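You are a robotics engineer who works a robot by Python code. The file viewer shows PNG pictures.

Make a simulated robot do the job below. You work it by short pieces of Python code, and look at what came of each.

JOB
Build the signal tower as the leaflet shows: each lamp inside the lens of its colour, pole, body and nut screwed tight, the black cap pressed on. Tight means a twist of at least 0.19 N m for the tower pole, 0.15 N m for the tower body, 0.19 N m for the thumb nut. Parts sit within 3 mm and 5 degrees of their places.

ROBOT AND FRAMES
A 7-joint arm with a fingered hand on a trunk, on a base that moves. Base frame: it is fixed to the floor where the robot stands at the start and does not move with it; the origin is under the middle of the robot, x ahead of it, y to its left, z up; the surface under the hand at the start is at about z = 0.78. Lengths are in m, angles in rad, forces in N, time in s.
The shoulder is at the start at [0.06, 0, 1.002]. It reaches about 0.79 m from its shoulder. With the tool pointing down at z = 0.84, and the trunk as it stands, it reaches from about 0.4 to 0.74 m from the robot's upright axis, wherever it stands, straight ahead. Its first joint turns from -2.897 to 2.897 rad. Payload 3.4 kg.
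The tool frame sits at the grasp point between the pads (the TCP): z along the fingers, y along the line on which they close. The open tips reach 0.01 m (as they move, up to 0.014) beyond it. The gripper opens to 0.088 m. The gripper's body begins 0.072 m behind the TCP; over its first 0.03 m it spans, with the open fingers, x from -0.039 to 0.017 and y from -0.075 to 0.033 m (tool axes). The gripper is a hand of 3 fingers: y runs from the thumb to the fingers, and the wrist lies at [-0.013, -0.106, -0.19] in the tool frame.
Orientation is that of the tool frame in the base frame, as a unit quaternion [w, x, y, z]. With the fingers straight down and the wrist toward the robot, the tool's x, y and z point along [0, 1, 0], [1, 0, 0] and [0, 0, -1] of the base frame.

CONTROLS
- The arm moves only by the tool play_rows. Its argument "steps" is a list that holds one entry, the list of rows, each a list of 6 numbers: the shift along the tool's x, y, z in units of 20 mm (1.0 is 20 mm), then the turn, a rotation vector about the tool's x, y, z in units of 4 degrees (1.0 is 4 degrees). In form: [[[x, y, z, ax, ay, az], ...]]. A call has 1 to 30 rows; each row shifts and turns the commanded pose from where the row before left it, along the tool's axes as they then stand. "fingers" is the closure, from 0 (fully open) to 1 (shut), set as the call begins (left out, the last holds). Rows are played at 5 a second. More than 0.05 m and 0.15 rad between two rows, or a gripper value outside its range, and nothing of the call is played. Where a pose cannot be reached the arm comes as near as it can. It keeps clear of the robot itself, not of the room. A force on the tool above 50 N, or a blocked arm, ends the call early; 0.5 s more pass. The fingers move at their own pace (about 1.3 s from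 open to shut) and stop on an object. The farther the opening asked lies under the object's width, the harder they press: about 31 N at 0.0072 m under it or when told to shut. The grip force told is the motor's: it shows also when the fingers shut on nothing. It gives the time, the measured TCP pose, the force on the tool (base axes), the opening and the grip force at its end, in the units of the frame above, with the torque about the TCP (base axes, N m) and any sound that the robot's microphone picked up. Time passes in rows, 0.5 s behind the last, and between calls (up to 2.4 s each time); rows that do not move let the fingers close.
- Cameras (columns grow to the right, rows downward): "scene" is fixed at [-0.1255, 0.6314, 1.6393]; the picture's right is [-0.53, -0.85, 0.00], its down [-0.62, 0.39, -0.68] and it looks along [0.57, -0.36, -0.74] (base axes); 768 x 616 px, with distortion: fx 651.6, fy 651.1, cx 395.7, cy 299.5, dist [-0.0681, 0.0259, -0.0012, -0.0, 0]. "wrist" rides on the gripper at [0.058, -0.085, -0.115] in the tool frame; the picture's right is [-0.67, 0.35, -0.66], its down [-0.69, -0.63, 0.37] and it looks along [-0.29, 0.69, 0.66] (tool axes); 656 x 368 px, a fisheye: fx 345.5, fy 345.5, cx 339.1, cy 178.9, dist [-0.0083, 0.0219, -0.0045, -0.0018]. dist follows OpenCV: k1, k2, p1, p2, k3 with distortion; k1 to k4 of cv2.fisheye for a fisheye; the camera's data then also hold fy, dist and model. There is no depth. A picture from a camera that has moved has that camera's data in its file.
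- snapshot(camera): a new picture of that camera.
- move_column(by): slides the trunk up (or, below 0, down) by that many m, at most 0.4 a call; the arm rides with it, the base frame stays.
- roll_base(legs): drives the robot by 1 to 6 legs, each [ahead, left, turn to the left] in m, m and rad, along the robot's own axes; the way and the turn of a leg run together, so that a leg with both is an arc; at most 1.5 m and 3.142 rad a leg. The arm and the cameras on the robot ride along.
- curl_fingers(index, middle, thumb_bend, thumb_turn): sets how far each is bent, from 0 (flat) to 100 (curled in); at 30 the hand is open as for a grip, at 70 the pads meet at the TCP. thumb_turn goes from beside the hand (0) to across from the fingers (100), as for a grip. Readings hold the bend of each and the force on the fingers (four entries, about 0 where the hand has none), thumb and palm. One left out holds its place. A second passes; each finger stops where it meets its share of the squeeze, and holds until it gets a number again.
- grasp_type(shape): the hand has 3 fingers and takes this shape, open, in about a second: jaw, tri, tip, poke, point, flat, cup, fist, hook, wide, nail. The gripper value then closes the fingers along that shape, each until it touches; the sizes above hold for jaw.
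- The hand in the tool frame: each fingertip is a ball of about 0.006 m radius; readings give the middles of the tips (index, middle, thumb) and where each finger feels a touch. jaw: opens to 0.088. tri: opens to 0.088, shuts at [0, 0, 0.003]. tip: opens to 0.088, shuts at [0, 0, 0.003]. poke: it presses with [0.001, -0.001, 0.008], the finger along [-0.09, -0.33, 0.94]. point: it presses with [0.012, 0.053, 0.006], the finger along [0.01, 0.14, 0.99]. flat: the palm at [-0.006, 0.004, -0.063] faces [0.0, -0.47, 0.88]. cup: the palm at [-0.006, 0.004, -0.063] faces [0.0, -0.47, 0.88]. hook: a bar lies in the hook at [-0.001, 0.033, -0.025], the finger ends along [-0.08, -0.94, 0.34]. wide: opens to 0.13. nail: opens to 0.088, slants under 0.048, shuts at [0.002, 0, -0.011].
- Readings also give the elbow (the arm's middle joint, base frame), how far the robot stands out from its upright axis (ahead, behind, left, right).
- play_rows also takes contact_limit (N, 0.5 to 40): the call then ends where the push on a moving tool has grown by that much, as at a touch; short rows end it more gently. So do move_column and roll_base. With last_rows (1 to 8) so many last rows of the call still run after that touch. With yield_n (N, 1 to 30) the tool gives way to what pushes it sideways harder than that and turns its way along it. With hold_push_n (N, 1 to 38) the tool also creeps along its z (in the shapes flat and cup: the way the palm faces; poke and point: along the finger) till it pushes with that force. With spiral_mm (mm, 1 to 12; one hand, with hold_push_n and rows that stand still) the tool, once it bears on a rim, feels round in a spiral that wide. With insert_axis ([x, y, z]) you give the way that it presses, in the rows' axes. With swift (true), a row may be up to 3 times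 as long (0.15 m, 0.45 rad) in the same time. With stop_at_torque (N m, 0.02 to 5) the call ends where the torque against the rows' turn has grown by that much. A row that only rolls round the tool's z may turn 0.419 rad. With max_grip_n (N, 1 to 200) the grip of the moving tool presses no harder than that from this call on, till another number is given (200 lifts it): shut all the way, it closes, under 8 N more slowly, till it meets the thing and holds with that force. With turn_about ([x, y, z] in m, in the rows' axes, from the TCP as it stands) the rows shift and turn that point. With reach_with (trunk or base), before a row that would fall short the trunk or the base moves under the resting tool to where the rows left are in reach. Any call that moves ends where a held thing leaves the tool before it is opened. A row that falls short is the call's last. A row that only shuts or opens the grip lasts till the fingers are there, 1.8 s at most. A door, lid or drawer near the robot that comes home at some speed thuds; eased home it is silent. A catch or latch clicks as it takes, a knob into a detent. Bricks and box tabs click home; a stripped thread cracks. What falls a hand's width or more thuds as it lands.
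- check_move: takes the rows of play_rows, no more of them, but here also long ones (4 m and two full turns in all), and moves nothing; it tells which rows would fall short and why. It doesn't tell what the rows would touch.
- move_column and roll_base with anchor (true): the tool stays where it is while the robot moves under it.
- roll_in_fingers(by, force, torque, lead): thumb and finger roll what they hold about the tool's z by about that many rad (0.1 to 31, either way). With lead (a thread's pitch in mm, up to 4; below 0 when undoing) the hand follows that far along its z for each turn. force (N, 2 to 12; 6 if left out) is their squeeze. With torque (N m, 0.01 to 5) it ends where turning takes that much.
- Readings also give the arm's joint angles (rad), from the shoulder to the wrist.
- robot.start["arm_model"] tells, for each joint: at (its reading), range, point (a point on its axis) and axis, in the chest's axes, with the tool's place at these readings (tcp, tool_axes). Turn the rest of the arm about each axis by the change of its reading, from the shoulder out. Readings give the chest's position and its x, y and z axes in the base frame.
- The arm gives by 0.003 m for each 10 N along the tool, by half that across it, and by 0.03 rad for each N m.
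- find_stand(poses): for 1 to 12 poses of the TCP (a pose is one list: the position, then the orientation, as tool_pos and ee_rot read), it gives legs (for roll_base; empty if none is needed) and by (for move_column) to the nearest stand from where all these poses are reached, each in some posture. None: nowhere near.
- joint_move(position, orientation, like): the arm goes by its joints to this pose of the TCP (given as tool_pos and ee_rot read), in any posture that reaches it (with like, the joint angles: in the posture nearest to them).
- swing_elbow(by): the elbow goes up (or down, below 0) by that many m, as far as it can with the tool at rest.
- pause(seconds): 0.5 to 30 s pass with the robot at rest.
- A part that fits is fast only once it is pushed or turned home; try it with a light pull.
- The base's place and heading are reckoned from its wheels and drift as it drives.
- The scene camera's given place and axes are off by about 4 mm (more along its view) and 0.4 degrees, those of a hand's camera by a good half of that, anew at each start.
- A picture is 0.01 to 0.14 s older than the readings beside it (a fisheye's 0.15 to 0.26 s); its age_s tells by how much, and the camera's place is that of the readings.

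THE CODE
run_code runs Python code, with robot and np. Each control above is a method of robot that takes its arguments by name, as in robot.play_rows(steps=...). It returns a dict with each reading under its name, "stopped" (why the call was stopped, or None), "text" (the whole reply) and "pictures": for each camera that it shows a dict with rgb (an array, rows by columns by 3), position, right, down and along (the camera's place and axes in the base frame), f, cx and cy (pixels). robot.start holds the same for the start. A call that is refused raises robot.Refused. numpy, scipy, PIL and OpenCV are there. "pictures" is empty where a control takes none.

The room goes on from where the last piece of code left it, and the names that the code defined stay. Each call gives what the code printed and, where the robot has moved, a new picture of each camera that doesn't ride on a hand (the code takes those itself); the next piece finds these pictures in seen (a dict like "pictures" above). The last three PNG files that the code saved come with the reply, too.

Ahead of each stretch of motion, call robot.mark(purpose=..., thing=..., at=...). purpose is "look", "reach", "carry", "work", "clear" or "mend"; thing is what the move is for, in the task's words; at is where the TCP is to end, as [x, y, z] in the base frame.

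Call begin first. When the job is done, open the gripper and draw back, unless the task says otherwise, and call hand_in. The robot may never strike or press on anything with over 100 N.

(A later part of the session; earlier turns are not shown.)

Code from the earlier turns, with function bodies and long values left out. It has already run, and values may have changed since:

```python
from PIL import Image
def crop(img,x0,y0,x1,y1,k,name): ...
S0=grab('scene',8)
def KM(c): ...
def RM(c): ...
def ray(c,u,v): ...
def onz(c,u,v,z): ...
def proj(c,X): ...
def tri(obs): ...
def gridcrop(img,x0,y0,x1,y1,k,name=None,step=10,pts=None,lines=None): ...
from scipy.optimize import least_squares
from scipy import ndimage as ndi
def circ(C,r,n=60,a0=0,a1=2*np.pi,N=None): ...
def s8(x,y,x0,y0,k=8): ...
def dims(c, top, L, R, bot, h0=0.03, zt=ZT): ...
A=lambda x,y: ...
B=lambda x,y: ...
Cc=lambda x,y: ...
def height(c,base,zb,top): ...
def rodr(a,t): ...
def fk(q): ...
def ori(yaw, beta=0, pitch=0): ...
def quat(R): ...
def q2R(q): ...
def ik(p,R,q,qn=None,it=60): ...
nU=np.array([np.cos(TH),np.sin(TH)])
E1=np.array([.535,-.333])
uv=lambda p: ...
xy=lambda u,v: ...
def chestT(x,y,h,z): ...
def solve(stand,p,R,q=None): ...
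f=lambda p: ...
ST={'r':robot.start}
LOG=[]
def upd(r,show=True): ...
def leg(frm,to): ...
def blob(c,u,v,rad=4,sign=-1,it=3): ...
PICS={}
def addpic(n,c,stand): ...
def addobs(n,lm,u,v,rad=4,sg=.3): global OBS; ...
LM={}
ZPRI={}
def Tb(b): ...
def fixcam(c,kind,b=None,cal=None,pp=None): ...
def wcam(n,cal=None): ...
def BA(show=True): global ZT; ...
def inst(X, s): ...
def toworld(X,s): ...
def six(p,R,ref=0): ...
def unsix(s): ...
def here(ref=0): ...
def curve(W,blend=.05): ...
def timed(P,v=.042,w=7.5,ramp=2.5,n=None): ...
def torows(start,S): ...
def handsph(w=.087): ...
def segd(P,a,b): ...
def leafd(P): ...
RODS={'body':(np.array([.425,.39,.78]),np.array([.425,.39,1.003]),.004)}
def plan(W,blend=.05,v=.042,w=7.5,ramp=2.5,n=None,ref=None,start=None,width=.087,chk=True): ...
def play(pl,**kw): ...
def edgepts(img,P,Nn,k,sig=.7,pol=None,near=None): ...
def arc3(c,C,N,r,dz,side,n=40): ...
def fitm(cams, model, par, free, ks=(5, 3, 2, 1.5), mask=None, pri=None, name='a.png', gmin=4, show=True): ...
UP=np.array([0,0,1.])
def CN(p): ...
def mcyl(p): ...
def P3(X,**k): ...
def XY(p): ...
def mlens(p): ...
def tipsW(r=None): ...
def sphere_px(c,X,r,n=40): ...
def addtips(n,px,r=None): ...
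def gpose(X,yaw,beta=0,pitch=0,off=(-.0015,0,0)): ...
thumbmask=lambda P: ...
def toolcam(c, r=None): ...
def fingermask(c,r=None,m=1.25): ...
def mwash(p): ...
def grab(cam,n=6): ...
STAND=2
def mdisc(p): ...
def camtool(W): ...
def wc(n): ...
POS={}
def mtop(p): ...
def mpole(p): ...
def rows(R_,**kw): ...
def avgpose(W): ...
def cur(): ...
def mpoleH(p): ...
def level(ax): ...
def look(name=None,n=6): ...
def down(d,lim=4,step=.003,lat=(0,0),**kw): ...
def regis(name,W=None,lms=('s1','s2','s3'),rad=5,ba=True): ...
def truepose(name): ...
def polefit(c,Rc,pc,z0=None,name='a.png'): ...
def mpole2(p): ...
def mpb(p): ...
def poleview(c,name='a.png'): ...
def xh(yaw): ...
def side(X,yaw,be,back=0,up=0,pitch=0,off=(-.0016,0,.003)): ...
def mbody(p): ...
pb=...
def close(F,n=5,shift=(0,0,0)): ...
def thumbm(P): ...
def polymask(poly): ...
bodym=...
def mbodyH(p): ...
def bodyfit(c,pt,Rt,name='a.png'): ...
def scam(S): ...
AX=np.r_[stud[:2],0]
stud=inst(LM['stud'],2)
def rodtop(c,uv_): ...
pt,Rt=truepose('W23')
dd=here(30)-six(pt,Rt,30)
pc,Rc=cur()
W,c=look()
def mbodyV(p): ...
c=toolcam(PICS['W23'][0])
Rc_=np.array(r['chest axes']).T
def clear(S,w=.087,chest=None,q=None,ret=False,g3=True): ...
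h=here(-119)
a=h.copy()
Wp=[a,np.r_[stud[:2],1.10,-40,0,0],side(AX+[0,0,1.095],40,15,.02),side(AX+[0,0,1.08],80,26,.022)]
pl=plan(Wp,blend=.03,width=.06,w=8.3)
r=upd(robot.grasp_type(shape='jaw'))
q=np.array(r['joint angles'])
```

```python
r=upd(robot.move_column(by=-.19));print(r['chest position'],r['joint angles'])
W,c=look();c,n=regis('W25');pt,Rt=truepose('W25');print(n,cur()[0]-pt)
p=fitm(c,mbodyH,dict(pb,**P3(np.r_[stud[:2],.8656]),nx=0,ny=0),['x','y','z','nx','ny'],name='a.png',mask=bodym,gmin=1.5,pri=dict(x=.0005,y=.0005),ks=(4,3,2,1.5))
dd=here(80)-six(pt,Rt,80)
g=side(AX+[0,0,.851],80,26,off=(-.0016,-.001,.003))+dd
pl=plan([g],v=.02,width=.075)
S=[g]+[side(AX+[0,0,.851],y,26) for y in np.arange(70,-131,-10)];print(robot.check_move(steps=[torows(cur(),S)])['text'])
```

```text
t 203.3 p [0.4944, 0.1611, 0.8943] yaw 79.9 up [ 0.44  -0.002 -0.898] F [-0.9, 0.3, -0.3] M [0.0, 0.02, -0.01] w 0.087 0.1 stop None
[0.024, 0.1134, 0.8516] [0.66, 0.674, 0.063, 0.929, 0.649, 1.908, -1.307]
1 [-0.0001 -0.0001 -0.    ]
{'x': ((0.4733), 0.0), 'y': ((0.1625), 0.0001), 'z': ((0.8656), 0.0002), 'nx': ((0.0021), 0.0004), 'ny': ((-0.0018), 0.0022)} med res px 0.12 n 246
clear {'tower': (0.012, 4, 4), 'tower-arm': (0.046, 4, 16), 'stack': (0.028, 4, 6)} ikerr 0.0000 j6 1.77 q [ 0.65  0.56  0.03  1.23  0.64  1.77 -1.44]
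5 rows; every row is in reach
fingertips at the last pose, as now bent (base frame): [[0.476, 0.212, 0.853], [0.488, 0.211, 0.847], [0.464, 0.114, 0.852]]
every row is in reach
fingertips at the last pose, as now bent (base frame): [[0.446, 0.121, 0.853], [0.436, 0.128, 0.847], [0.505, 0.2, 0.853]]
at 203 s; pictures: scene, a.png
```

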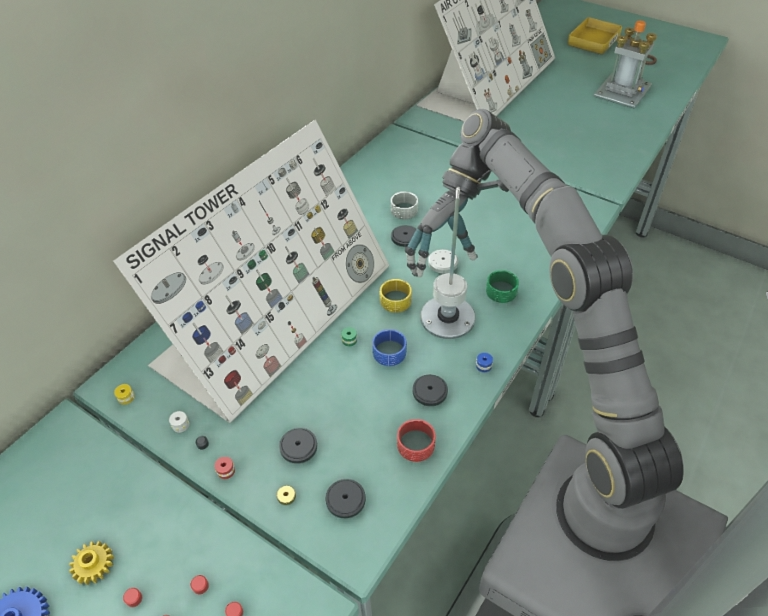

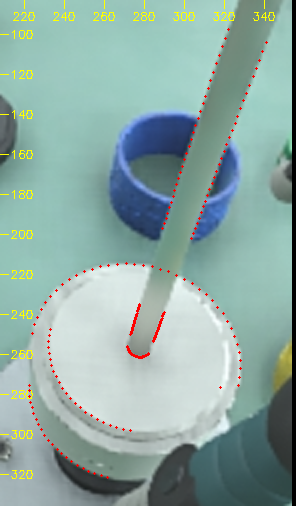

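```python
robot.mark(purpose='work',thing='tower body',at=[float(stud[0]),float(stud[1]),.85])
r=play(pl,fingers=.22)
def axis_now(name=None):
    W,c=look()
    if name: c,n=regis(name,lms=('s1','s2','s3'));pt,Rt=truepose(name)
    else: pt,Rt=cur()
    return c,pt,Rt,Rt.T@(np.r_[stud[:2]+[.0002,0],pt[2]]-pt),Rt.T@[0,0,-1.]
def bodyz(c,z0):
    p=fitm(c,mbodyH,dict(pb,**P3(np.r_[stud[:2],z0]),nx=0,ny=0),['x','y','z','nx','ny'],name='a.png',mask=bodym,gmin=1.5,pri=dict(x=.0003,y=.0003),ks=(4,3,2,1.5));return p['z']
def grip(F):
    r=rows([[0]*6]*2,fingers=1,max_grip_n=F);k=0
    while r['grip_force']<.7*min(F,30) and k<3:r=rows([[0]*6]);k+=1
    print('  ',r['fingertips'],r['finger forces']);return r
def stroke(ta,dn,total,step=8.3,lead=.002,**kw):
    ang=timed(np.linspace([0]*6,[0,0,0,total,0,0],50),w=step,ramp=2)[:,3];d=np.diff(np.r_[0,ang])
    return rows([np.r_[dn*lead*a/360/.02,dn*a/4] for a in d],turn_about=[float(x) for x in ta],**kw)
c,pt,Rt,ta,dn=axis_now('W26');print(ta);z0=bodyz(c,.8656)
grip(8)
r=stroke(ta,dn,200,stop_at_torque=.09);print(r['joint angles'],r['finger forces'])
c,pt,Rt,ta,dn=axis_now('W27');print(ta);z1=bodyz(c,z0-.001)
```

```text
t 204.8 p [0.4732, 0.1638, 0.853] yaw 79.9 up [ 0.44  -0.002 -0.898] F [0.8, 0.0, 1.0] M [0.0, -0.02, 0.02] w 0.0643 0.0 stop None
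  err [ 0.0004  0.0005 -0.0014 -0.1116  0.1062  0.0954]
[-0.0005 -0.0005 -0.0002]
{'x': ((0.473), 0.0), 'y': ((0.1628), 0.0001), 'z': ((0.8654), 0.0002), 'nx': ((0.0012), 0.0005), 'ny': ((-0.0032), 0.0021)} med res px 0.12 n 219
t 206.4 p [0.4731, 0.1639, 0.8529] yaw 79.9 up [ 0.442 -0.002 -0.897] F [-0.2, 1.4, 0.4] M [-0.04, 0.01, -0.01] w 0.0494 8.2 stop None
   [[0.0053, 0.0305, 0.0033], [-0.0086, 0.031, 0.0024], [-0.0007, -0.0318, 0.0017]] [4.1, 3.4, 0.1, 0.0, 7.5, 0.0]
t 212.7 p [0.4731, 0.1614, 0.8536] yaw -119.8 up [ 0.445 -0.002 -0.896] F [-1.1, -0.4, 0.2] M [0.05, 0.0, 0.05] w 0.0487 8.6 stop None
[2.11, -0.984, 1.489, 1.681, 0.227, 1.396, 2.068] [4.3, 3.8, 0.0, 0.1, 7.8, 0.0]
[-0.0014 -0.0011 -0.0007]
{'x': ((0.4731), 0.0), 'y': ((0.162), 0.0001), 'z': ((0.866), 0.0001), 'nx': ((-0.0007), 0.0011), 'ny': ((-0.0001), 0.0016)} med res px 0.11 n 215
at 213 s; pictures: scene, a.png
```

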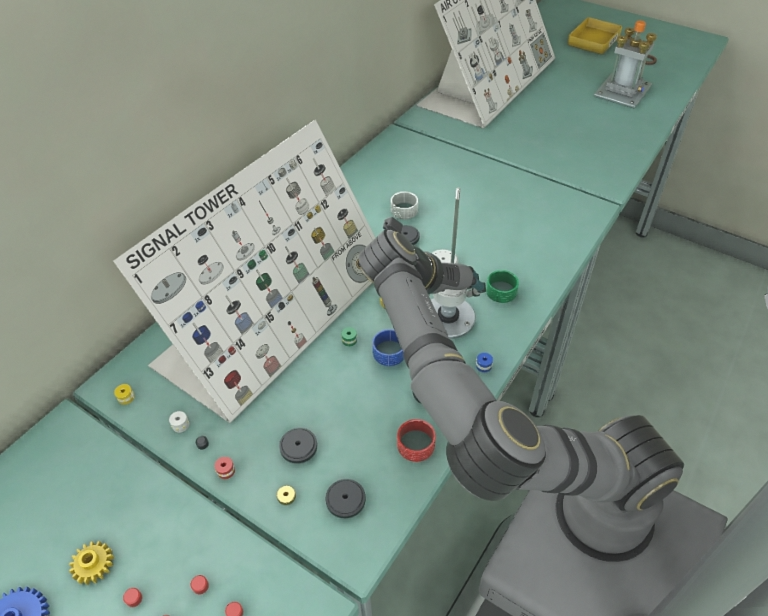

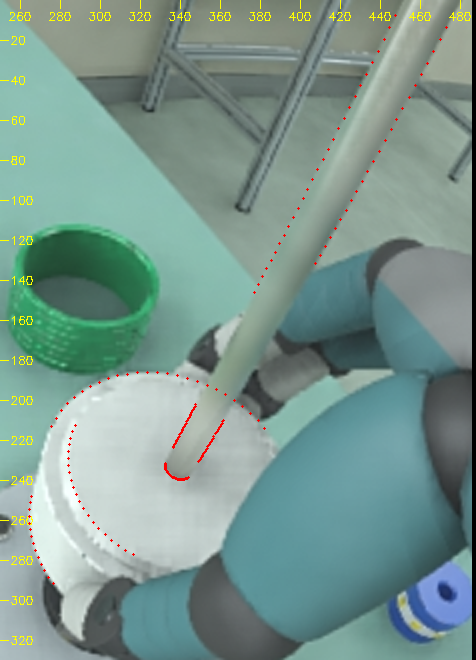

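```python
def rodrow(S,box=(450,180,466,206)):
    x0,y0,x1,y1=box;g=S['rgb'][y0:y1,x0:x1].astype(float);return g
def shiftof(Sa,Sb,box=(451,183,464,205)):
    x0,y0,x1,y1=box;ys,xs=np.mgrid[y0:y1,x0:x1]
    ga=ndi.gaussian_filter(Sa['rgb'][...,0].astype(float),.8);gb=ndi.gaussian_filter(Sb['rgb'][...,0].astype(float),.8)
    f=lambda p:(ndi.map_coordinates(gb,[ys+p[1],xs+p[0]],order=3)*p[2]+p[3]-ga[y0:y1,x0:x1]).ravel()
    return least_squares(f,[0,0,1,0]).x[:2]
SA=grab('scene',3);sc=scam(SA);pp_=proj(sc,[np.r_[stud[:2],z] for z in(1.063,1.053)]);print(pp_);PXMM=(pp_[1,1]-pp_[0,1])/10
def unwind(y1,z=None,f=.2):
    h=here(-100);c0=cur()
    Sx=timed(np.array([side(AX+[0,0,z],y,26,off=(-.0016,-.0003,.003)) for y in np.linspace(h[3],y1,80)]),w=13,ramp=2.5)
    R_=[[0]*6]+torows(c0,Sx);print(robot.check_move(steps=[R_])['text'][:60]);return rows(R_,fingers=f,swift=True)
r=unwind(80,.850);print(r['joint angles'],r['elbow'])
c,pt,Rt,ta,dn=axis_now('W28');print(ta);z0=bodyz(c,.865)
clear([side(AX+[0,0,.85],y,26) for y in np.arange(80,-121,-10)],.07)
gridcrop(SA['rgb'],440,175,475,215,16,'b.png',step=5,pts=pp_)
```

```text
[[458.1479 187.4037]
 [457.6927 192.9636]]
every row is in reach
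fingertips at the last pose, as now be
t 218.6 p [0.473, 0.1645, 0.8546] yaw 79.8 up [ 0.441  0.004 -0.898] F [-0.5, 0.2, 0.2] M [0.02, -0.01, 0.01] w 0.0702 0.0 stop None
[0.597, 0.569, -0.051, 1.22, 0.677, 1.785, -1.456] [0.2456, 0.1082, 1.048]
[-0.0006 -0.0018 -0.0003]
{'x': ((0.4732), 0.0), 'y': ((0.1625), 0.0001), 'z': ((0.866), 0.0002), 'nx': ((0.0015), 0.0005), 'ny': ((-0.0042), 0.0022)} med res px 0.14 n 217
clear {'tower': (0.011, 0, 4), 'tower-arm': (0.045, 0, 16), 'stack': (0.025, 6, 6)} ikerr 0.0000 j6 0.42 q [ 0.07  0.24  0.06  1.68 -0.7   1.6   2.8 ]
at 219 s; pictures: scene, a.png, b.png
```

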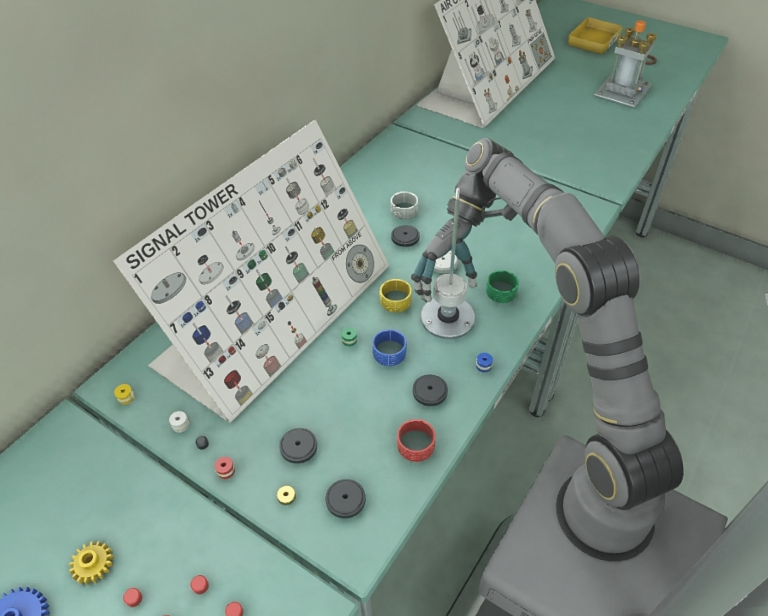

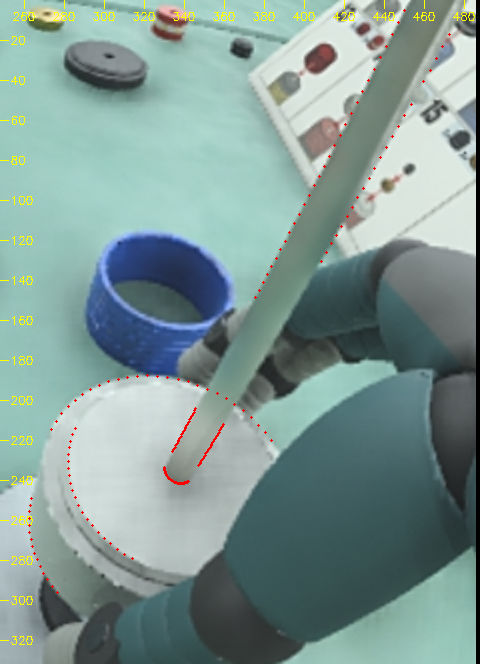

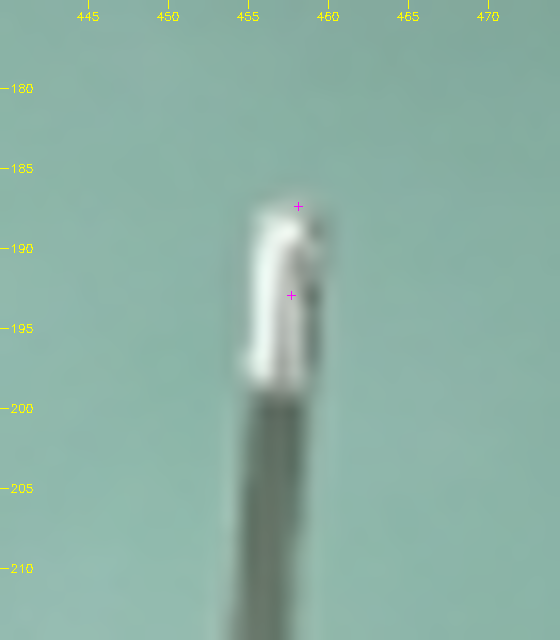

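```python
def autoreg(name,lms=('discA','discB','discC','discD','cover','nut','glamp','blamp','rlamp','wlamp','ylamp','s1','s2','s3'),mask=None):
    W=PICS[name][0];c=wc(name);st=PICS[name][1];n=[]
    hm=polymask([(656,368),(656,150),(520,135),(455,114),(432,122),(372,140),(335,168),(315,200),(300,215),(280,230),(258,260),(255,368)])
    for lm in lms:
        if lm in GONE:continue
        X=inst(LM[lm],st);q=proj(c,X);D=np.linalg.norm(X-c['position']);rad=max(2.2,(.0022 if lm[0]=='s' else .004)/D*345*1.25)
        if not(rad+2<q[0,0]<654-rad and rad+2<q[0,1]<366-rad) or hm(q)[0] or (mask is not None and mask(q)[0]) or (X-c['position'])@c['along']<0:continue
        if ray(c,*q[0])[2]>-.35:continue
        u,v=blob(W,*q[0],rad);g=W['rgb'].astype(float).mean(2)
        ring=ndi.map_coordinates(g,[v+rad*1.05*np.sin(np.arange(12)*.5236),u+rad*1.05*np.cos(np.arange(12)*.5236)],order=1);ctr=ndi.map_coordinates(g,[[v],[u]],order=1)[0]
        if np.hypot(u-q[0,0],v-q[0,1])<ST.get('tol',3) and ctr<.72*np.median(ring) and ring.min()>ctr+.4*(np.median(ring)-ctr):addobs(name,lm,u,v,0,.5);n.append(lm)
    return n
GONE=set()
for nm in('W21','W22','W24','W25','W26','W27','W28'):print(nm,autoreg(nm))
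def lensobs(nm,lm,X,name=None,mask=None,ks=(3,2,1.5)):
    c=wc(nm);p=fitm(c,lambda p:[(CN(p)[0],UP,.028,0,'far'),(CN(p)[0],UP,.0247,0,'all'),(CN(p)[0],UP,.028,-.027,(-60,60))],P3(inst(X,PICS[nm][1])),['x','y'],name=name,ks=ks,mask=mask,show=False)
    addobs(nm,lm,*proj(c,XY(p))[0],0,.4);ZPRI[lm]=(.027,.0005)
for nm in('W25','W26','W28','W23','W6'):lensobs(nm,'blens',POS['blens'],mask=None if nm in('W23','W6') else lambda P:(P[:,1]>160)&(P[:,0]>330)|(P[:,0]>270)&(P[:,0]<325)&(nm=='W25'))
BA()
for nm in('W21','W22','W25','W26','W27','W28'):print(nm,end=' ');bodyz(wc(nm),.8655)
def edge_y(S,x,y0,y1):
    g=ndi.gaussian_filter1d(S['rgb'][y0:y1,x-1:x+2,0].astype(float).mean(1),.6);d=-np.diff(g);i=d.argmax();w=np.maximum(d[max(i-2,0):i+3],0);return y0+.5+(np.arange(max(i-2,0),max(i-2,0)+len(w))*w).sum()/w.sum()
cs=wcam('S0')
def zat(X,v):return least_squares(lambda z:proj(cs,np.r_[X[:2],z[0]])[0,1]-v,[1.]).x[0]
za=zat(LM['body'],edge_y(S0,337,303,314));zb=zat(LM['stud'],edge_y(SA,456,193,206));print(za,zb,'body top',LM['body'][2]+zb-za)
```

```text
W21 ['discB', 'discC', 'discD', 'nut', 'blamp', 's3']
W22 ['glamp', 's1']
W24 ['cover', 's1', 's2']
W25 ['discB', 'discC', 'discD', 'nut', 'blamp', 's3']
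W26 ['discB', 'discC', 'discD', 'blamp', 's3']
W27 ['cover']
W28 ['discB', 'discC', 'discD', 'nut', 'blamp', 's3']
cost 73.6 n 140 ZT 0.7812 +- 0.0005
s [-0.0034 -0.0033  0.0066  0.005  -0.0035  0.0005] 
w [-0.003  -0.0019 -0.0002 -0.0011  0.     -0.0003] [0.0003 0.0003 0.0004 0.001  0.0011 0.0011] 
b {0: array([0., 0., 0.]), 1: array([ 0.    , -0.0017, -0.0015]), 2: array([ 0.0007, -0.0037,  0.0009])}
 big ('W5', 'lf2') [ 0.3434 -2.2692]
 big ('W14', 's1') [0.9618 0.8726]
W21 {'x': ((0.4733), 0.0), 'y': ((0.1623), 0.0001), 'z': ((0.8665), 0.0002), 'nx': ((0.0011), 0.0004), 'ny': ((0.0001), 0.0023)} med res px 0.15 n 210
W22 {'x': ((0.4732), 0.0001), 'y': ((0.162), 0.0), 'z': ((0.8661), 0.0002), 'nx': ((0.0002), 0.0022), 'ny': ((0.0001), 0.0006)} med res px 0.21 n 212
W25 {'x': ((0.4735), 0.0), 'y': ((0.1625), 0.0001), 'z': ((0.8657), 0.0002), 'nx': ((0.0015), 0.0004), 'ny': ((-0.001), 0.0022)} med res px 0.12 n 246
W26 {'x': ((0.4731), 0.0), 'y': ((0.1628), 0.0001), 'z': ((0.8657), 0.0002), 'nx': ((0.0004), 0.0005), 'ny': ((-0.0033), 0.0021)} med res px 0.12 n 219
W27 {'x': ((0.473), 0.0), 'y': ((0.1619), 0.0001), 'z': ((0.8657), 0.0001), 'nx': ((-0.0001), 0.0011), 'ny': ((-0.0009), 0.0016)} med res px 0.11 n 215
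W28 {'x': ((0.4733), 0.0), 'y': ((0.1626), 0.0001), 'z': ((0.8657), 0.0002), 'nx': ((0.0005), 0.0006), 'ny': ((-0.0032), 0.0022)} med res px 0.14 n 217
0.9834633662907503 1.0423375133719803 body top 0.8680937952756066
at 219 s; pictures: a.png
```

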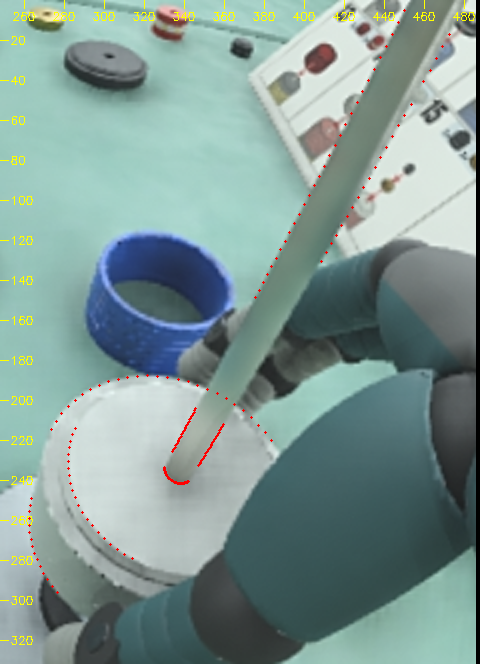

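```python
keys=set()
for l in LOG:keys|=set(l.keys())
print(keys)
for l in LOG:
    for k in l:
        if 'sound' in k or 'hear' in k:print(l['time_s'],l[k])
print(LOG[-2]['text'])
Image.fromarray(np.hstack([gridcrop(np.clip((PICS[n][0]['rgb'].astype(float)-120)*2.2,0,255).astype(np.uint8),250,180,400,330,5,None,step=20) for n in('W26','W28')])).save('a.png')
Image.fromarray(np.hstack([gridcrop(s_['rgb'],420,265,480,340,12,None,step=10) for s_ in(SA,grab('scene',3))])).save('b.png')
```

```text
{"joints allow a turn about the tool's z of", 'mean force', 'chest axes', 'stopped in row 4', 'stopped in row 7', 'fingertips', 'contact_force', 'joint angles', 'fingers rolled', 'time_s', 'touch', 'grip_width', 'trunk travel left (down, up)', 'tool_pos', 'text', 'strokes', 'ee_rot', 'stands out', 'moment', 'robot x, y, heading', 'finger forces', 'chest position', 'bend', 'stopped in row 10', 'grip_force', 'stopped', 'stopped in row 9', 'shape', 'stopped in row 6', 'elbow'}
time_s: 212.7
tool_pos: [0.4731, 0.1614, 0.8536]
ee_rot: [0.058, 0.941, -0.251, 0.221]
contact_force: [-1.1, -0.4, 0.2]
moment: [0.05, 0.0, 0.05]
grip_width: 0.0487
grip_force: 8.6
shape: jaw
bend: [48.0, 47.0, 49.0, 99.0]
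finger forces: [4.3, 3.8, 0.0, 0.1, 7.8, 0.0]
fingertips: [[0.0053, 0.0305, 0.0033], [-0.0086, 0.031, 0.0024], [-0.0007, -0.0318, 0.0017]]
touch: [[0.0035, 0.0268, 0.0014], [-0.0087, 0.027, 0.0039], [0.0003, -0.028, 0.0031]]
joint angles: [2.11, -0.984, 1.489, 1.681, 0.227, 1.396, 2.068]
elbow: [0.1359, 0.3497, 0.9998]
joints allow a turn about the tool's z of: [1.396, -2.269]
trunk travel left (down, up): [-0.324, 0.266]
robot x, y, heading: [0.0242, 0.113, 0.43]
stands out: [0.527, 0.264, 0.274, 0.272]
chest position: [0.0241, 0.1142, 0.8486]
chest axes: [[0.9093, 0.4161, 0.0001], [-0.4161, 0.9093, -0.0008], [-0.0004, 0.0007, 1.0]]
at 219 s; pictures: a.png, b.png
```

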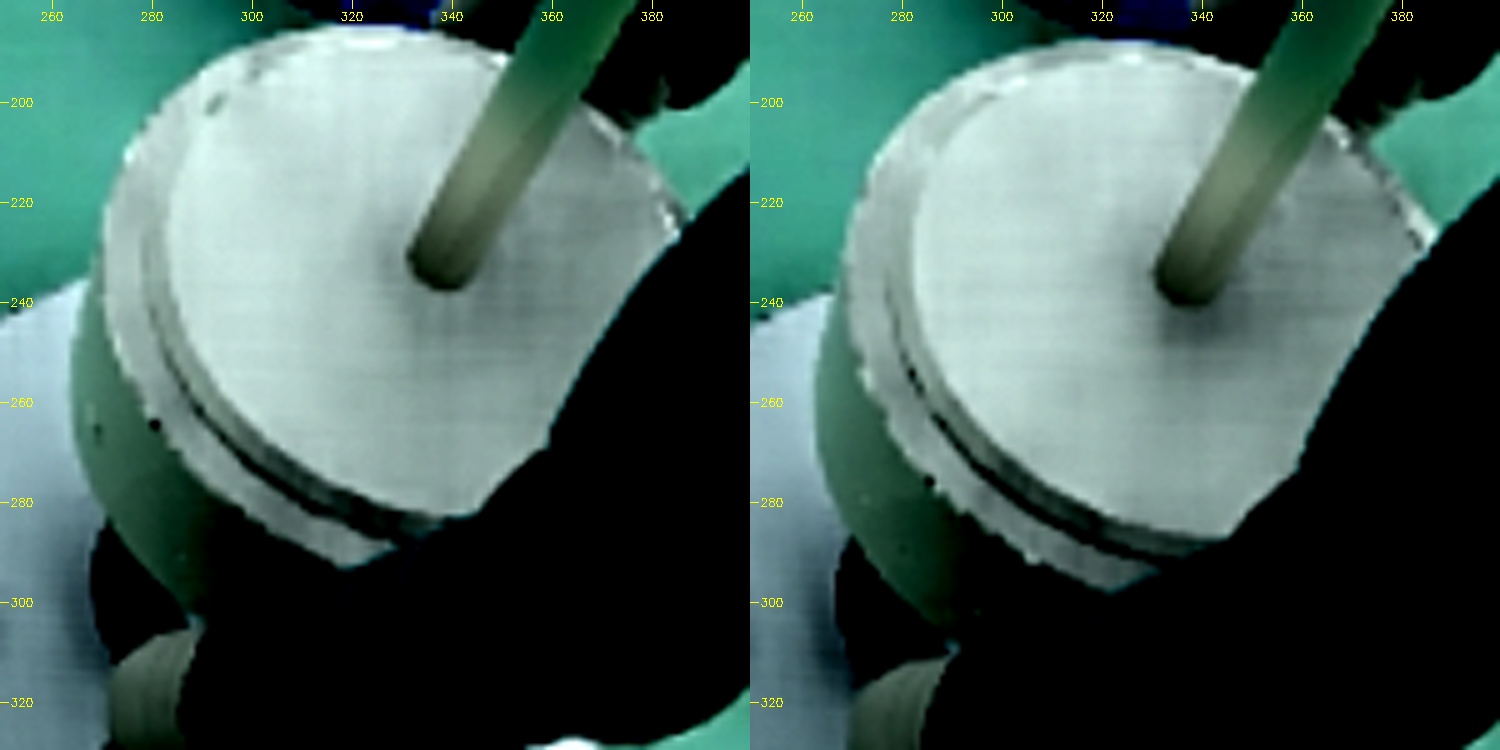

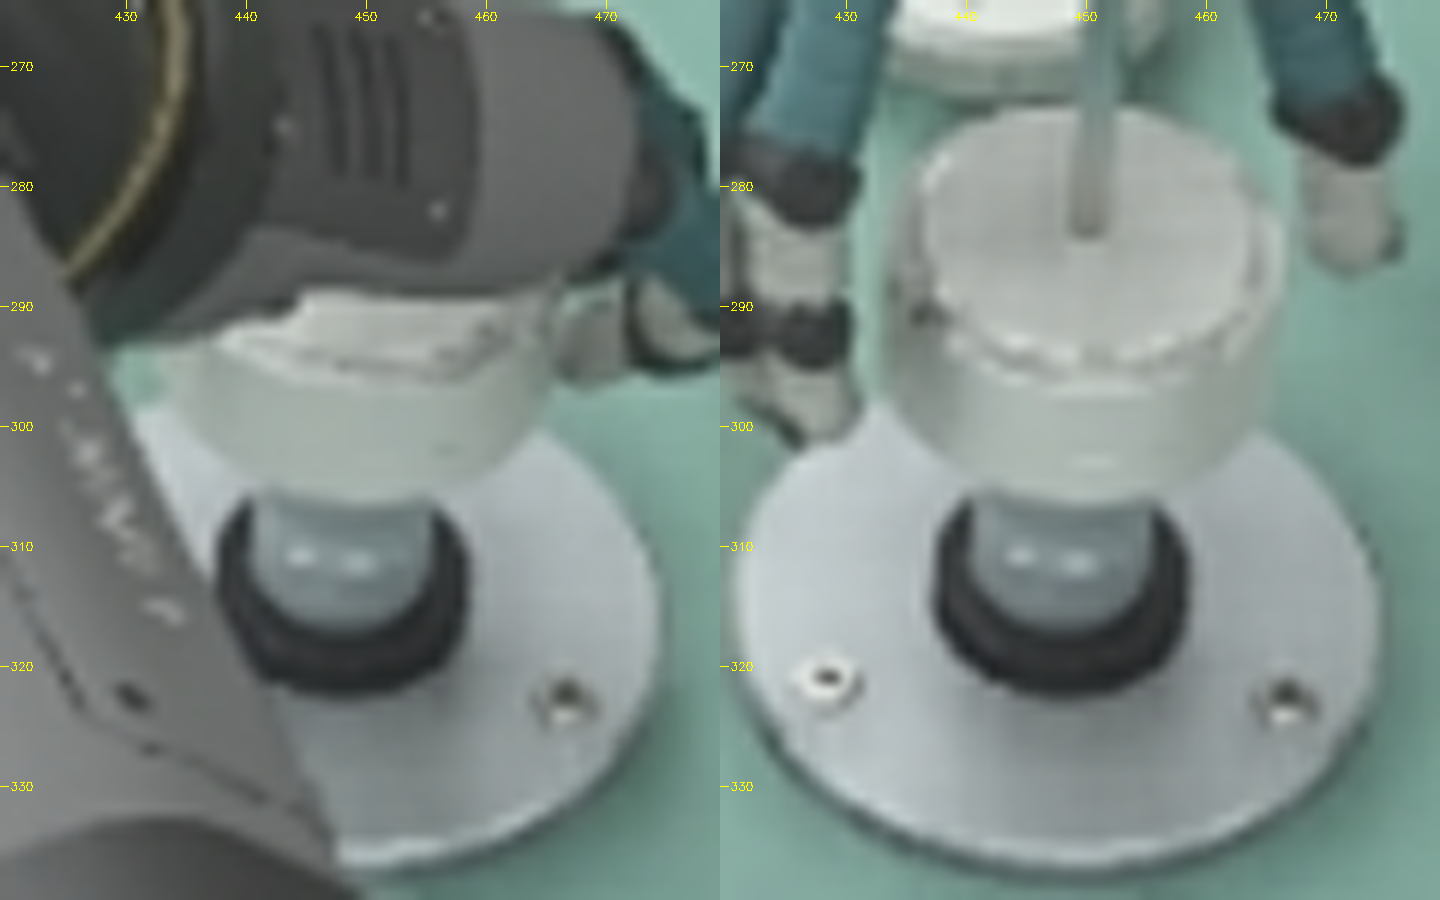

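```python
c,pt,Rt,ta,dn=axis_now()
pt,Rt=truepose('W28');ta=Rt.T@(np.r_[.4731,.1623,pt[2]]-pt)
grip(14)
r=stroke(ta,dn,200,lead=0,stop_at_torque=.1,hold_push_n=5,insert_axis=[float(x) for x in dn]);print(r['text'])
W,c=look('W29');print(autoreg('W29'));BA(False);bodyz(wc('W29'),.8645)
SB=grab('scene',3);print('sunk mm',shiftof(SA,SB)/PXMM)
```

```text
t 220.4 p [0.4726, 0.164, 0.8543] yaw 79.8 up [ 0.441  0.004 -0.898] F [-0.6, 0.4, 0.3] M [0.01, -0.02, 0.04] w 0.0484 13.8 stop None
   [[0.0048, 0.0291, 0.003], [-0.0083, 0.0299, 0.0031], [0.0004, -0.0318, 0.0017]] [8.6, 4.8, 0.1, 0.0, 14.2, 0.1]
t 226.3 p [0.4731, 0.1607, 0.8517] yaw -120.4 up [ 0.448  0.008 -0.894] F [2.8, 1.7, 4.4] M [0.09, -0.04, 0.06] w 0.0477 14.2 stop None
time_s: 226.3
tool_pos: [0.4731, 0.1607, 0.8517]
ee_rot: [0.064, 0.94, -0.254, 0.221]
contact_force: [2.8, 1.7, 4.4]
moment: [0.09, -0.04, 0.06]
grip_width: 0.0477
grip_force: 14.2
shape: jaw
bend: [49.0, 49.0, 49.0, 99.0]
finger forces: [8.4, 4.3, 0.1, 0.0, 15.5, 0.0]
fingertips: [[0.0048, 0.0291, 0.003], [-0.0083, 0.0299, 0.0031], [0.0013, -0.033, 0.0021]]
touch: [[0.0035, 0.026, 0.0035], [-0.009, 0.0261, 0.0025], [-0.0001, -0.029, 0.0032]]
joint angles: [2.11, -0.909, 1.553, 1.681, 0.136, 1.386, 2.145]
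elbow: [0.1345, 0.3415, 1.0101]
joints allow a turn about the tool's z of: [1.396, -2.269]
trunk travel left (down, up): [-0.324, 0.266]
robot x, y, heading: [0.0242, 0.113, 0.43]
stands out: [0.527, 0.264, 0.274, 0.272]
chest position: [0.0226, 0.1141, 0.8493]
chest axes: [[0.9093, 0.4162, 0.0001], [-0.4162, 0.9093, -0.0009], [-0.0005, 0.0007, 1.0]]
[]
{'x': ((0.4735), 0.0), 'y': ((0.1618), 0.0001), 'z': ((0.8649), 0.0001), 'nx': ((-0.0009), 0.001), 'ny': ((0.003), 0.0016)} med res px 0.12 n 216
sunk mm [-0.1083  0.9535]
at 226 s; pictures: scene, a.png
```

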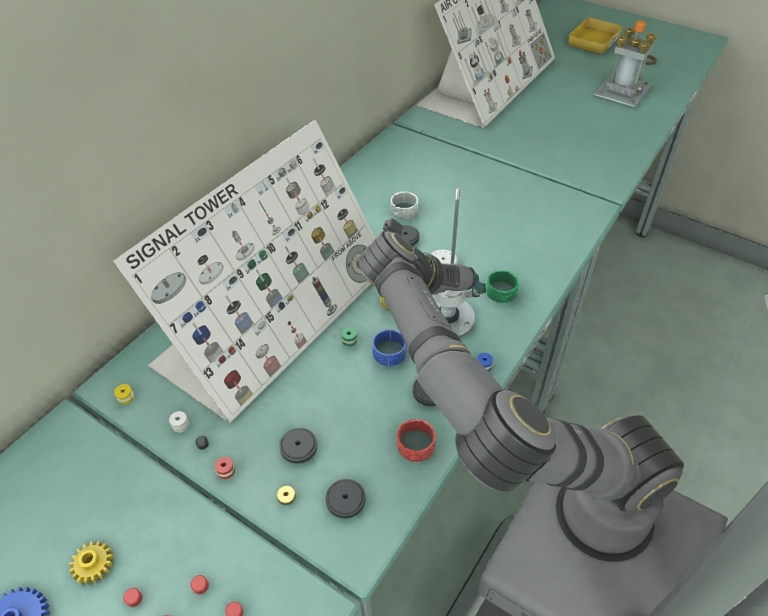

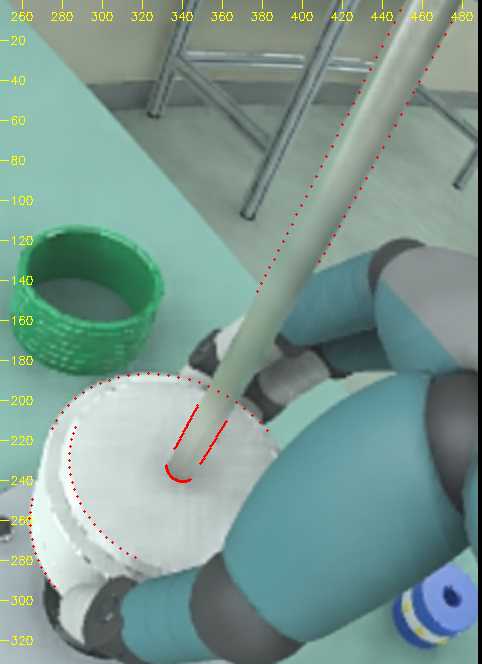

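```python
SREF=SA;sunk=.95
for k in range(3):
    r=unwind(80,.850-sunk/1000)
    nm='Wb%d'%len(PICS);W,c=look(nm);lensobs(nm,'blens',POS['blens'],mask=lambda P:(P[:,1]>160)&(P[:,0]>330));autoreg(nm);BA(False)
    pt,Rt=truepose(nm);ta=Rt.T@(np.r_[.4731,.1623,pt[2]]-pt);dn=Rt.T@[0,0,-1.];zz=bodyz(wc(nm),.8657-sunk/1000)
    grip(14)
    r=stroke(ta,dn,200,lead=0,stop_at_torque=.11,hold_push_n=4,insert_axis=[float(x) for x in dn])
    SB=grab('scene',3);sh=shiftof(SA,SB)/PXMM;print('sunk mm',sh)
    if r['stopped'] or sh[1]-sunk<.4:sunk=sh[1];break
    sunk=sh[1]
```

```text
every row is in reach
fingertips at the last pose, as now be
t 232.2 p [0.4723, 0.1624, 0.8521] yaw 79.8 up [ 0.442  0.004 -0.897] F [-0.4, -0.6, 0.8] M [-0.02, 0.0, -0.01] w 0.0703 0.1 stop None
{'x': ((0.4737), 0.0), 'y': ((0.1626), 0.0001), 'z': ((0.8653), 0.0002), 'nx': ((-0.0001), 0.0006), 'ny': ((-0.0055), 0.0021)} med res px 0.13 n 216
t 233.9 p [0.4721, 0.1625, 0.852] yaw 79.9 up [ 0.444 -0.    -0.896] F [-0.7, 0.5, 0.5] M [-0.07, 0.01, 0.0] w 0.0487 13.6 stop None
   [[0.0054, 0.0301, 0.0029], [-0.0091, 0.0304, 0.0031], [0.0005, -0.0321, 0.0032]] [8.7, 5.0, 0.1, 0.0, 13.3, 0.0]
t 239.8 p [0.4729, 0.1614, 0.8506] yaw -119.9 up [ 0.446  0.002 -0.895] F [-0.2, 1.0, 4.6] M [0.02, -0.02, 0.05] w 0.0475 14.0 stop None
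sunk mm [-0.336   1.8889]
every row is in reach
fingertips at the last pose, as now be
t 244.9 p [0.4745, 0.1629, 0.8504] yaw 79.9 up [ 0.444 -0.002 -0.896] F [0.0, -0.7, 0.3] M [-0.01, -0.01, -0.01] w 0.0708 0.1 stop None
{'x': ((0.474), 0.0), 'y': ((0.1628), 0.0001), 'z': ((0.8635), 0.0001), 'nx': ((0.002), 0.0005), 'ny': ((-0.0077), 0.0018)} med res px 0.12 n 219
t 246.6 p [0.4746, 0.1629, 0.8505] yaw 79.9 up [ 0.444 -0.    -0.896] F [-0.3, 0.0, 0.5] M [-0.06, 0.01, 0.03] w 0.05 14.1 stop None
   [[0.0054, 0.0309, 0.0041], [-0.01, 0.0312, 0.0028], [0.0014, -0.0316, 0.0034]] [6.8, 3.5, 0.0, 0.0, 10.6, 0.0]
t 252.6 p [0.4715, 0.1646, 0.8484] yaw -120.3 up [ 0.448 -0.005 -0.894] F [1.1, 0.9, 3.7] M [0.07, -0.07, 0.04] w 0.0473 14.0 stop None
sunk mm [-0.1964  2.5526]
every row is in reach
fingertips at the last pose, as now be
t 258.4 p [0.4727, 0.16, 0.8513] yaw 80.1 up [ 0.444 -0.001 -0.896] F [0.2, 0.2, -0.5] M [0.01, 0.04, 0.02] w 0.0694 0.0 stop None
{'x': ((0.4732), 0.0), 'y': ((0.1624), 0.0001), 'z': ((0.863), 0.0001), 'nx': ((-0.0016), 0.0005), 'ny': ((-0.0062), 0.0018)} med res px 0.12 n 222
t 259.8 p [0.4728, 0.1609, 0.851] yaw 80.1 up [ 0.445 -0.003 -0.895] F [0.6, 1.0, 0.1] M [-0.04, 0.03, 0.01] w 0.0497 13.8 stop None
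   [[0.0048, 0.0323, 0.0032], [-0.0104, 0.0328, 0.0031], [-0.0002, -0.0293, 0.0033]] [9.2, 4.4, 0.0, 0.0, 11.7, 0.0]
t 265.7 p [0.4735, 0.1646, 0.8495] yaw -119.9 up [ 0.44  -0.007 -0.898] F [-1.5, -2.9, 5.1] M [0.05, -0.02, 0.06] w 0.0494 14.6 stop None
sunk mm [-0.4778  3.8295]
at 266 s; pictures: scene, a.png
```

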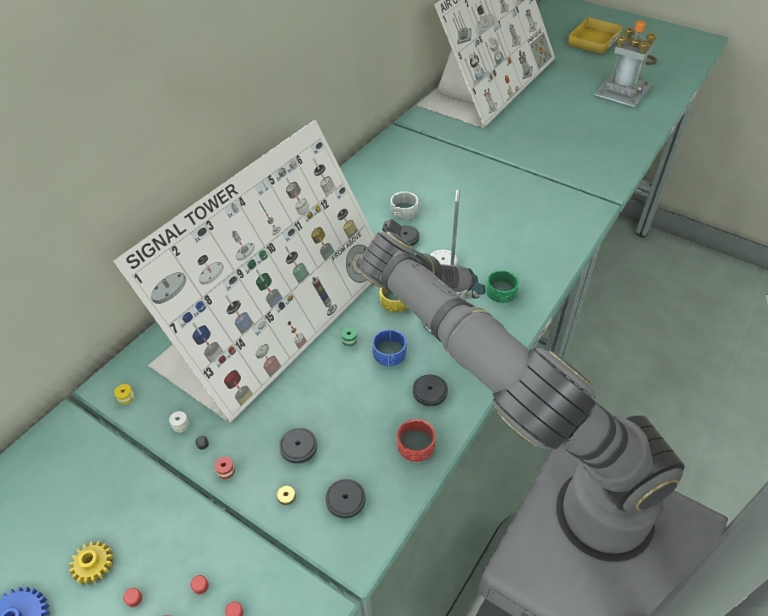

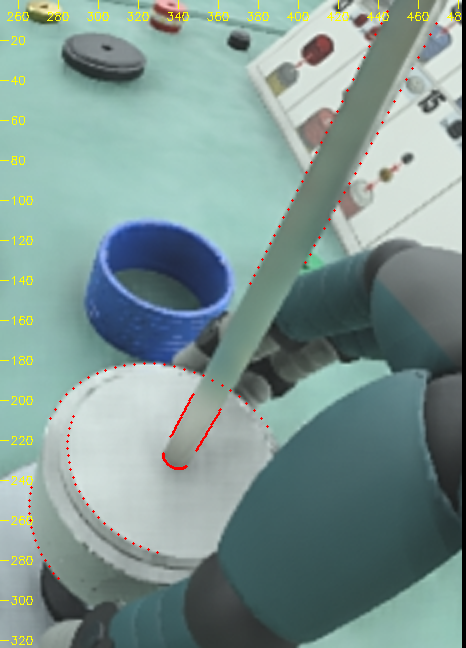

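```python
for k in range(4):
    r=unwind(80,.8505-sunk/1000)
    nm='Wb%d'%len(PICS);W,c=look(nm);lensobs(nm,'blens',POS['blens'],mask=lambda P:(P[:,1]>160)&(P[:,0]>330));autoreg(nm);BA(False)
    pt,Rt=truepose(nm);ta=Rt.T@(np.r_[.4731,.1623,pt[2]]-pt);dn=Rt.T@[0,0,-1.];zz=bodyz(wc(nm),.8657-sunk/1000)
    grip(14)
    r=stroke(ta,dn,200,step=7.5,lead=0,stop_at_torque=.10,hold_push_n=4,insert_axis=[float(x) for x in dn])
    SB=grab('scene',3);sh=shiftof(SA,SB)/PXMM;print('sunk mm',sh)
    if r['stopped'] or sh[1]-sunk<.4:sunk=sh[1];break
    sunk=sh[1]
print(r['text'])
```

```text
every row is in reach
fingertips at the last pose, as now be
t 271.8 p [0.474, 0.1626, 0.8487] yaw 79.9 up [ 0.438 -0.006 -0.899] F [0.6, 0.7, 0.7] M [-0.01, 0.01, -0.01] w 0.0716 0.1 stop None
{'x': ((0.4733), 0.0), 'y': ((0.1626), 0.0001), 'z': ((0.862), 0.0002), 'nx': ((0.0002), 0.0006), 'ny': ((-0.0034), 0.0021)} med res px 0.16 n 221
t 273.3 p [0.4743, 0.1627, 0.8488] yaw 79.9 up [ 0.438 -0.006 -0.899] F [0.1, 0.7, 0.2] M [0.0, 0.01, -0.02] w 0.0491 13.5 stop None
   [[0.0059, 0.0294, 0.0037], [-0.0086, 0.0316, 0.0027], [0.0004, -0.0321, 0.0025]] [8.5, 4.3, 0.1, 0.1, 12.8, 0.1]
t 279.7 p [0.4714, 0.163, 0.8471] yaw -119.7 up [ 0.442 -0.013 -0.897] F [-2.6, 0.4, 3.2] M [-0.09, 0.02, 0.03] w 0.0467 14.1 stop None
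sunk mm [-0.2819  4.1507]
time_s: 279.7
tool_pos: [0.4714, 0.163, 0.8471]
ee_rot: [0.052, 0.941, -0.251, 0.221]
contact_force: [-2.6, 0.4, 3.2]
moment: [-0.09, 0.02, 0.03]
grip_width: 0.0467
grip_force: 14.1
shape: jaw
bend: [48.0, 48.0, 52.0, 100.0]
finger forces: [10.3, 5.3, 0.1, 0.0, 14.1, 0.1]
fingertips: [[0.0056, 0.0303, 0.004], [-0.0092, 0.0298, 0.0026], [-0.0004, -0.0309, 0.0025]]
touch: [[0.0045, 0.0264, 0.0043], [-0.009, 0.0269, 0.0028], [-0.0003, -0.028, 0.0032]]
joint angles: [0.901, 0.442, 1.101, 1.696, -0.979, 1.777, 2.998]
elbow: [0.1997, 0.1064, 1.0799]
joints allow a turn about the tool's z of: [0.0, -2.269]
trunk travel left (down, up): [-0.323, 0.267]
robot x, y, heading: [0.0241, 0.113, 0.43]
stands out: [0.525, 0.264, 0.274, 0.272]
chest position: [0.0235, 0.1148, 0.8496]
chest axes: [[0.9093, 0.4161, 0.0007], [-0.4161, 0.9093, -0.0005], [-0.0008, 0.0002, 1.0]]
at 280 s; pictures: scene, a.png
```

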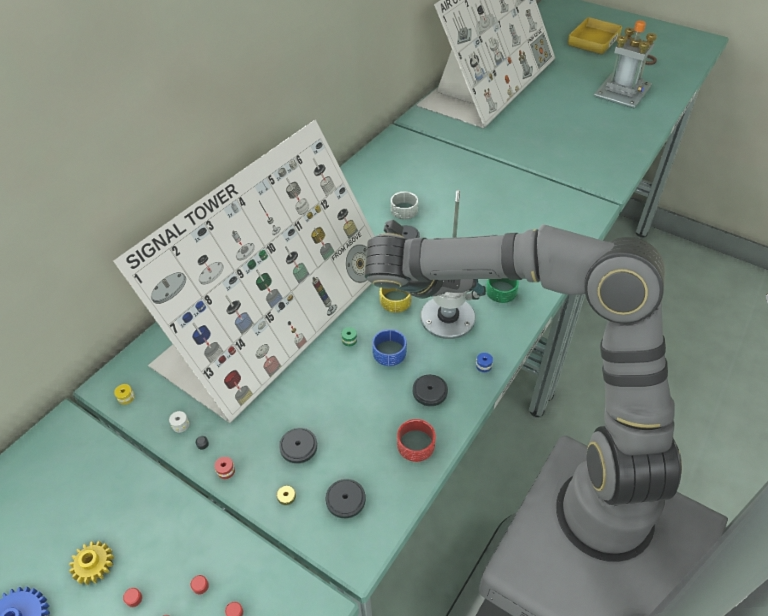

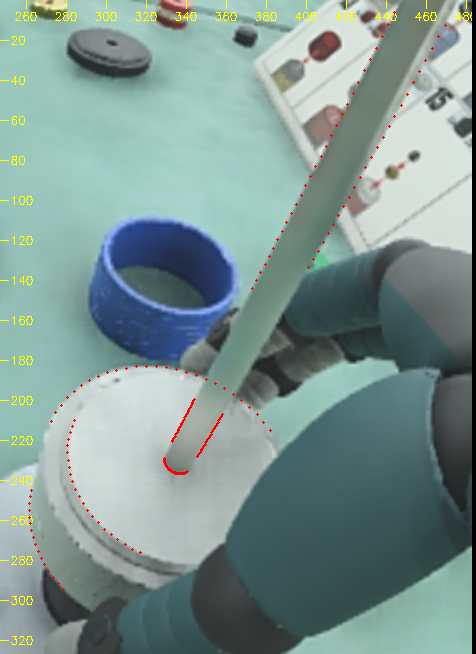

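```python
zz=.862
for k in range(4):
    r=unwind(80,zz-.001-.0148)
    nm='Wb%d'%len(PICS);W,c=look(nm);lensobs(nm,'blens',POS['blens'],mask=lambda P:(P[:,1]>160)&(P[:,0]>330));autoreg(nm);BA(False)
    pt,Rt=truepose(nm);ta=Rt.T@(np.r_[.4731,.1623,pt[2]]-pt);dn=Rt.T@[0,0,-1.];z_=bodyz(wc(nm),zz-.001)
    if zz-z_<.0003:print('no progress');zz=z_;break
    zz=z_
    grip(14)
    r=stroke(ta,dn,188,step=7.2,lead=0,stop_at_torque=.10,hold_push_n=4,insert_axis=[float(x) for x in dn]);print(r['joint angles'])
    if r['stopped']:break
print(r['text'])
```

```text
every row is in reach
fingertips at the last pose, as now be
t 284.9 p [0.4741, 0.1633, 0.8501] yaw 79.6 up [ 0.447 -0.004 -0.894] F [-0.5, -0.1, -0.3] M [0.02, -0.01, 0.02] w 0.0698 0.0 stop None
{'x': ((0.4733), 0.0), 'y': ((0.1625), 0.0001), 'z': ((0.8615), 0.0001), 'nx': ((-0.0003), 0.0005), 'ny': ((-0.0027), 0.0019)} med res px 0.14 n 221
t 286.4 p [0.474, 0.1632, 0.8498] yaw 79.6 up [ 0.447 -0.004 -0.894] F [0.5, 1.4, 0.5] M [-0.01, -0.02, 0.07] w 0.0495 13.8 stop None
   [[0.0049, 0.0308, 0.0027], [-0.0103, 0.0314, 0.0032], [0.0003, -0.0309, 0.0027]] [8.6, 4.4, 0.0, 0.1, 12.3, 0.1]
t 291.1 p [0.4716, 0.1613, 0.8476] yaw -45.1 up [ 0.453 -0.007 -0.891] F [0.2, -1.0, -0.1] M [-0.05, -0.04, -0.02] w 0.0469 14.3 stop stopped in row 21: the torque grew by the amount asked; the commanded pose is now the measured one
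[0.808, -0.33, 0.426, 2.293, -0.223, 0.419, 1.197]
time_s: 291.1
tool_pos: [0.4716, 0.1613, 0.8476]
ee_rot: [-0.092, 0.899, 0.371, 0.214]
contact_force: [0.2, -1.0, -0.1]
moment: [-0.05, -0.04, -0.02]
grip_width: 0.0469
grip_force: 14.3
shape: jaw
bend: [48.0, 48.0, 51.0, 99.0]
finger forces: [9.4, 4.8, 0.0, 0.0, 12.9, 0.0]
fingertips: [[0.0041, 0.0293, 0.0033], [-0.0097, 0.0295, 0.0032], [0.0008, -0.0323, 0.0017]]
touch: [[0.0043, 0.0267, 0.0028], [-0.0082, 0.0266, 0.0034], [0.0013, -0.0278, 0.0032]]
joint angles: [0.808, -0.33, 0.426, 2.293, -0.223, 0.419, 1.197]
elbow: [0.032, 0.1731, 1.1045]
joints allow a turn about the tool's z of: [2.269, -4.538]
trunk travel left (down, up): [-0.323, 0.267]
robot x, y, heading: [0.0242, 0.1129, 0.43]
stands out: [0.453, 0.264, 0.274, 0.272]
chest position: [0.0232, 0.1145, 0.8482]
chest axes: [[0.9093, 0.4161, 0.0008], [-0.4161, 0.9093, -0.0004], [-0.0009, 0.0, 1.0]]
stopped in row 21: the torque grew by the amount asked; the commanded pose is now the measured one
at 291 s; pictures: scene, a.png
```

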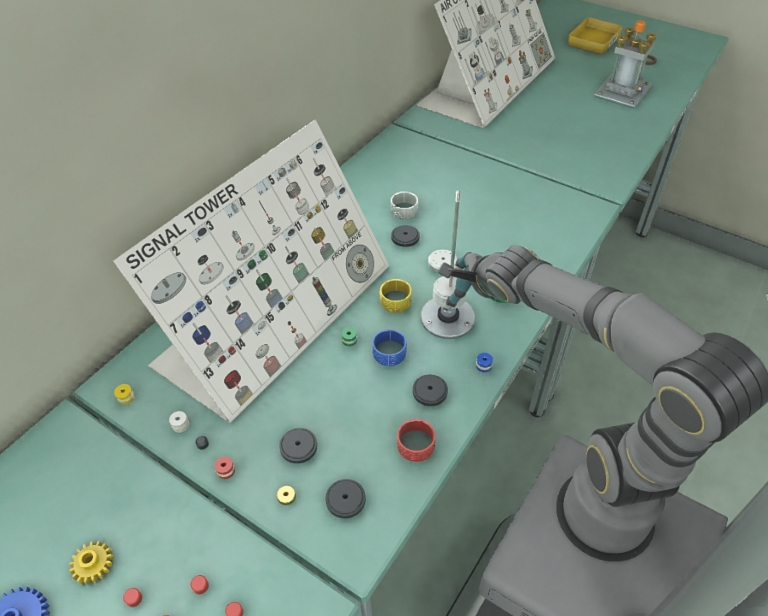

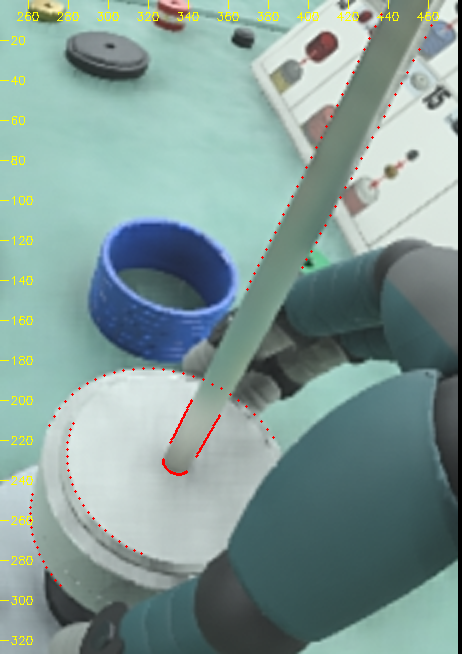

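```python
W,c=look();pc,Rc=cur();ta=Rc.T@(np.r_[.4731,.1623,pc[2]]-pc);dn=Rc.T@[0,0,-1.];print(ta)
r=stroke(ta,dn,62,step=3,lead=0,stop_at_torque=.17,hold_push_n=4,insert_axis=[float(x) for x in dn]);print(r['text'])
SB=grab('scene',3);print('sunk mm',shiftof(SA,SB)/PXMM)
```

```text
[0.0009 0.0003 0.0005]
t 292.4 p [0.4715, 0.1617, 0.8475] yaw -49.8 up [ 0.456 -0.008 -0.89 ] F [-0.5, 0.0, 1.3] M [-0.02, 0.0, 0.11] w 0.0472 14.2 stop stopped in row 5: the torque grew by the amount asked; the commanded pose is now the measured one
time_s: 292.4
tool_pos: [0.4715, 0.1617, 0.8475]
ee_rot: [-0.084, 0.913, 0.333, 0.219]
contact_force: [-0.5, 0.0, 1.3]
moment: [-0.02, 0.0, 0.11]
grip_width: 0.0472
grip_force: 14.2
shape: jaw
bend: [48.0, 48.0, 51.0, 100.0]
finger forces: [9.6, 4.4, 0.0, 0.1, 14.1, 0.0]
fingertips: [[0.0041, 0.0293, 0.0033], [-0.0091, 0.0303, 0.0025], [-0.0013, -0.0322, 0.0012]]
touch: [[0.0053, 0.0276, 0.0027], [-0.0082, 0.0269, 0.0036], [0.0, -0.0279, 0.0018]]
joint angles: [0.895, -0.34, 0.539, 2.285, -0.293, 0.452, 1.36]
elbow: [0.0348, 0.1823, 1.1052]
joints allow a turn about the tool's z of: [2.094, -4.712]
trunk travel left (down, up): [-0.324, 0.266]
robot x, y, heading: [0.0242, 0.113, 0.43]
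stands out: [0.451, 0.264, 0.274, 0.272]
chest position: [0.0232, 0.1146, 0.8482]
chest axes: [[0.9093, 0.4161, 0.0009], [-0.4161, 0.9093, -0.0004], [-0.001, 0.0, 1.0]]
stopped in row 5: the torque grew by the amount asked; the commanded pose is now the measured one
sunk mm [-0.2771  5.1365]
at 292 s; pictures: scene
```

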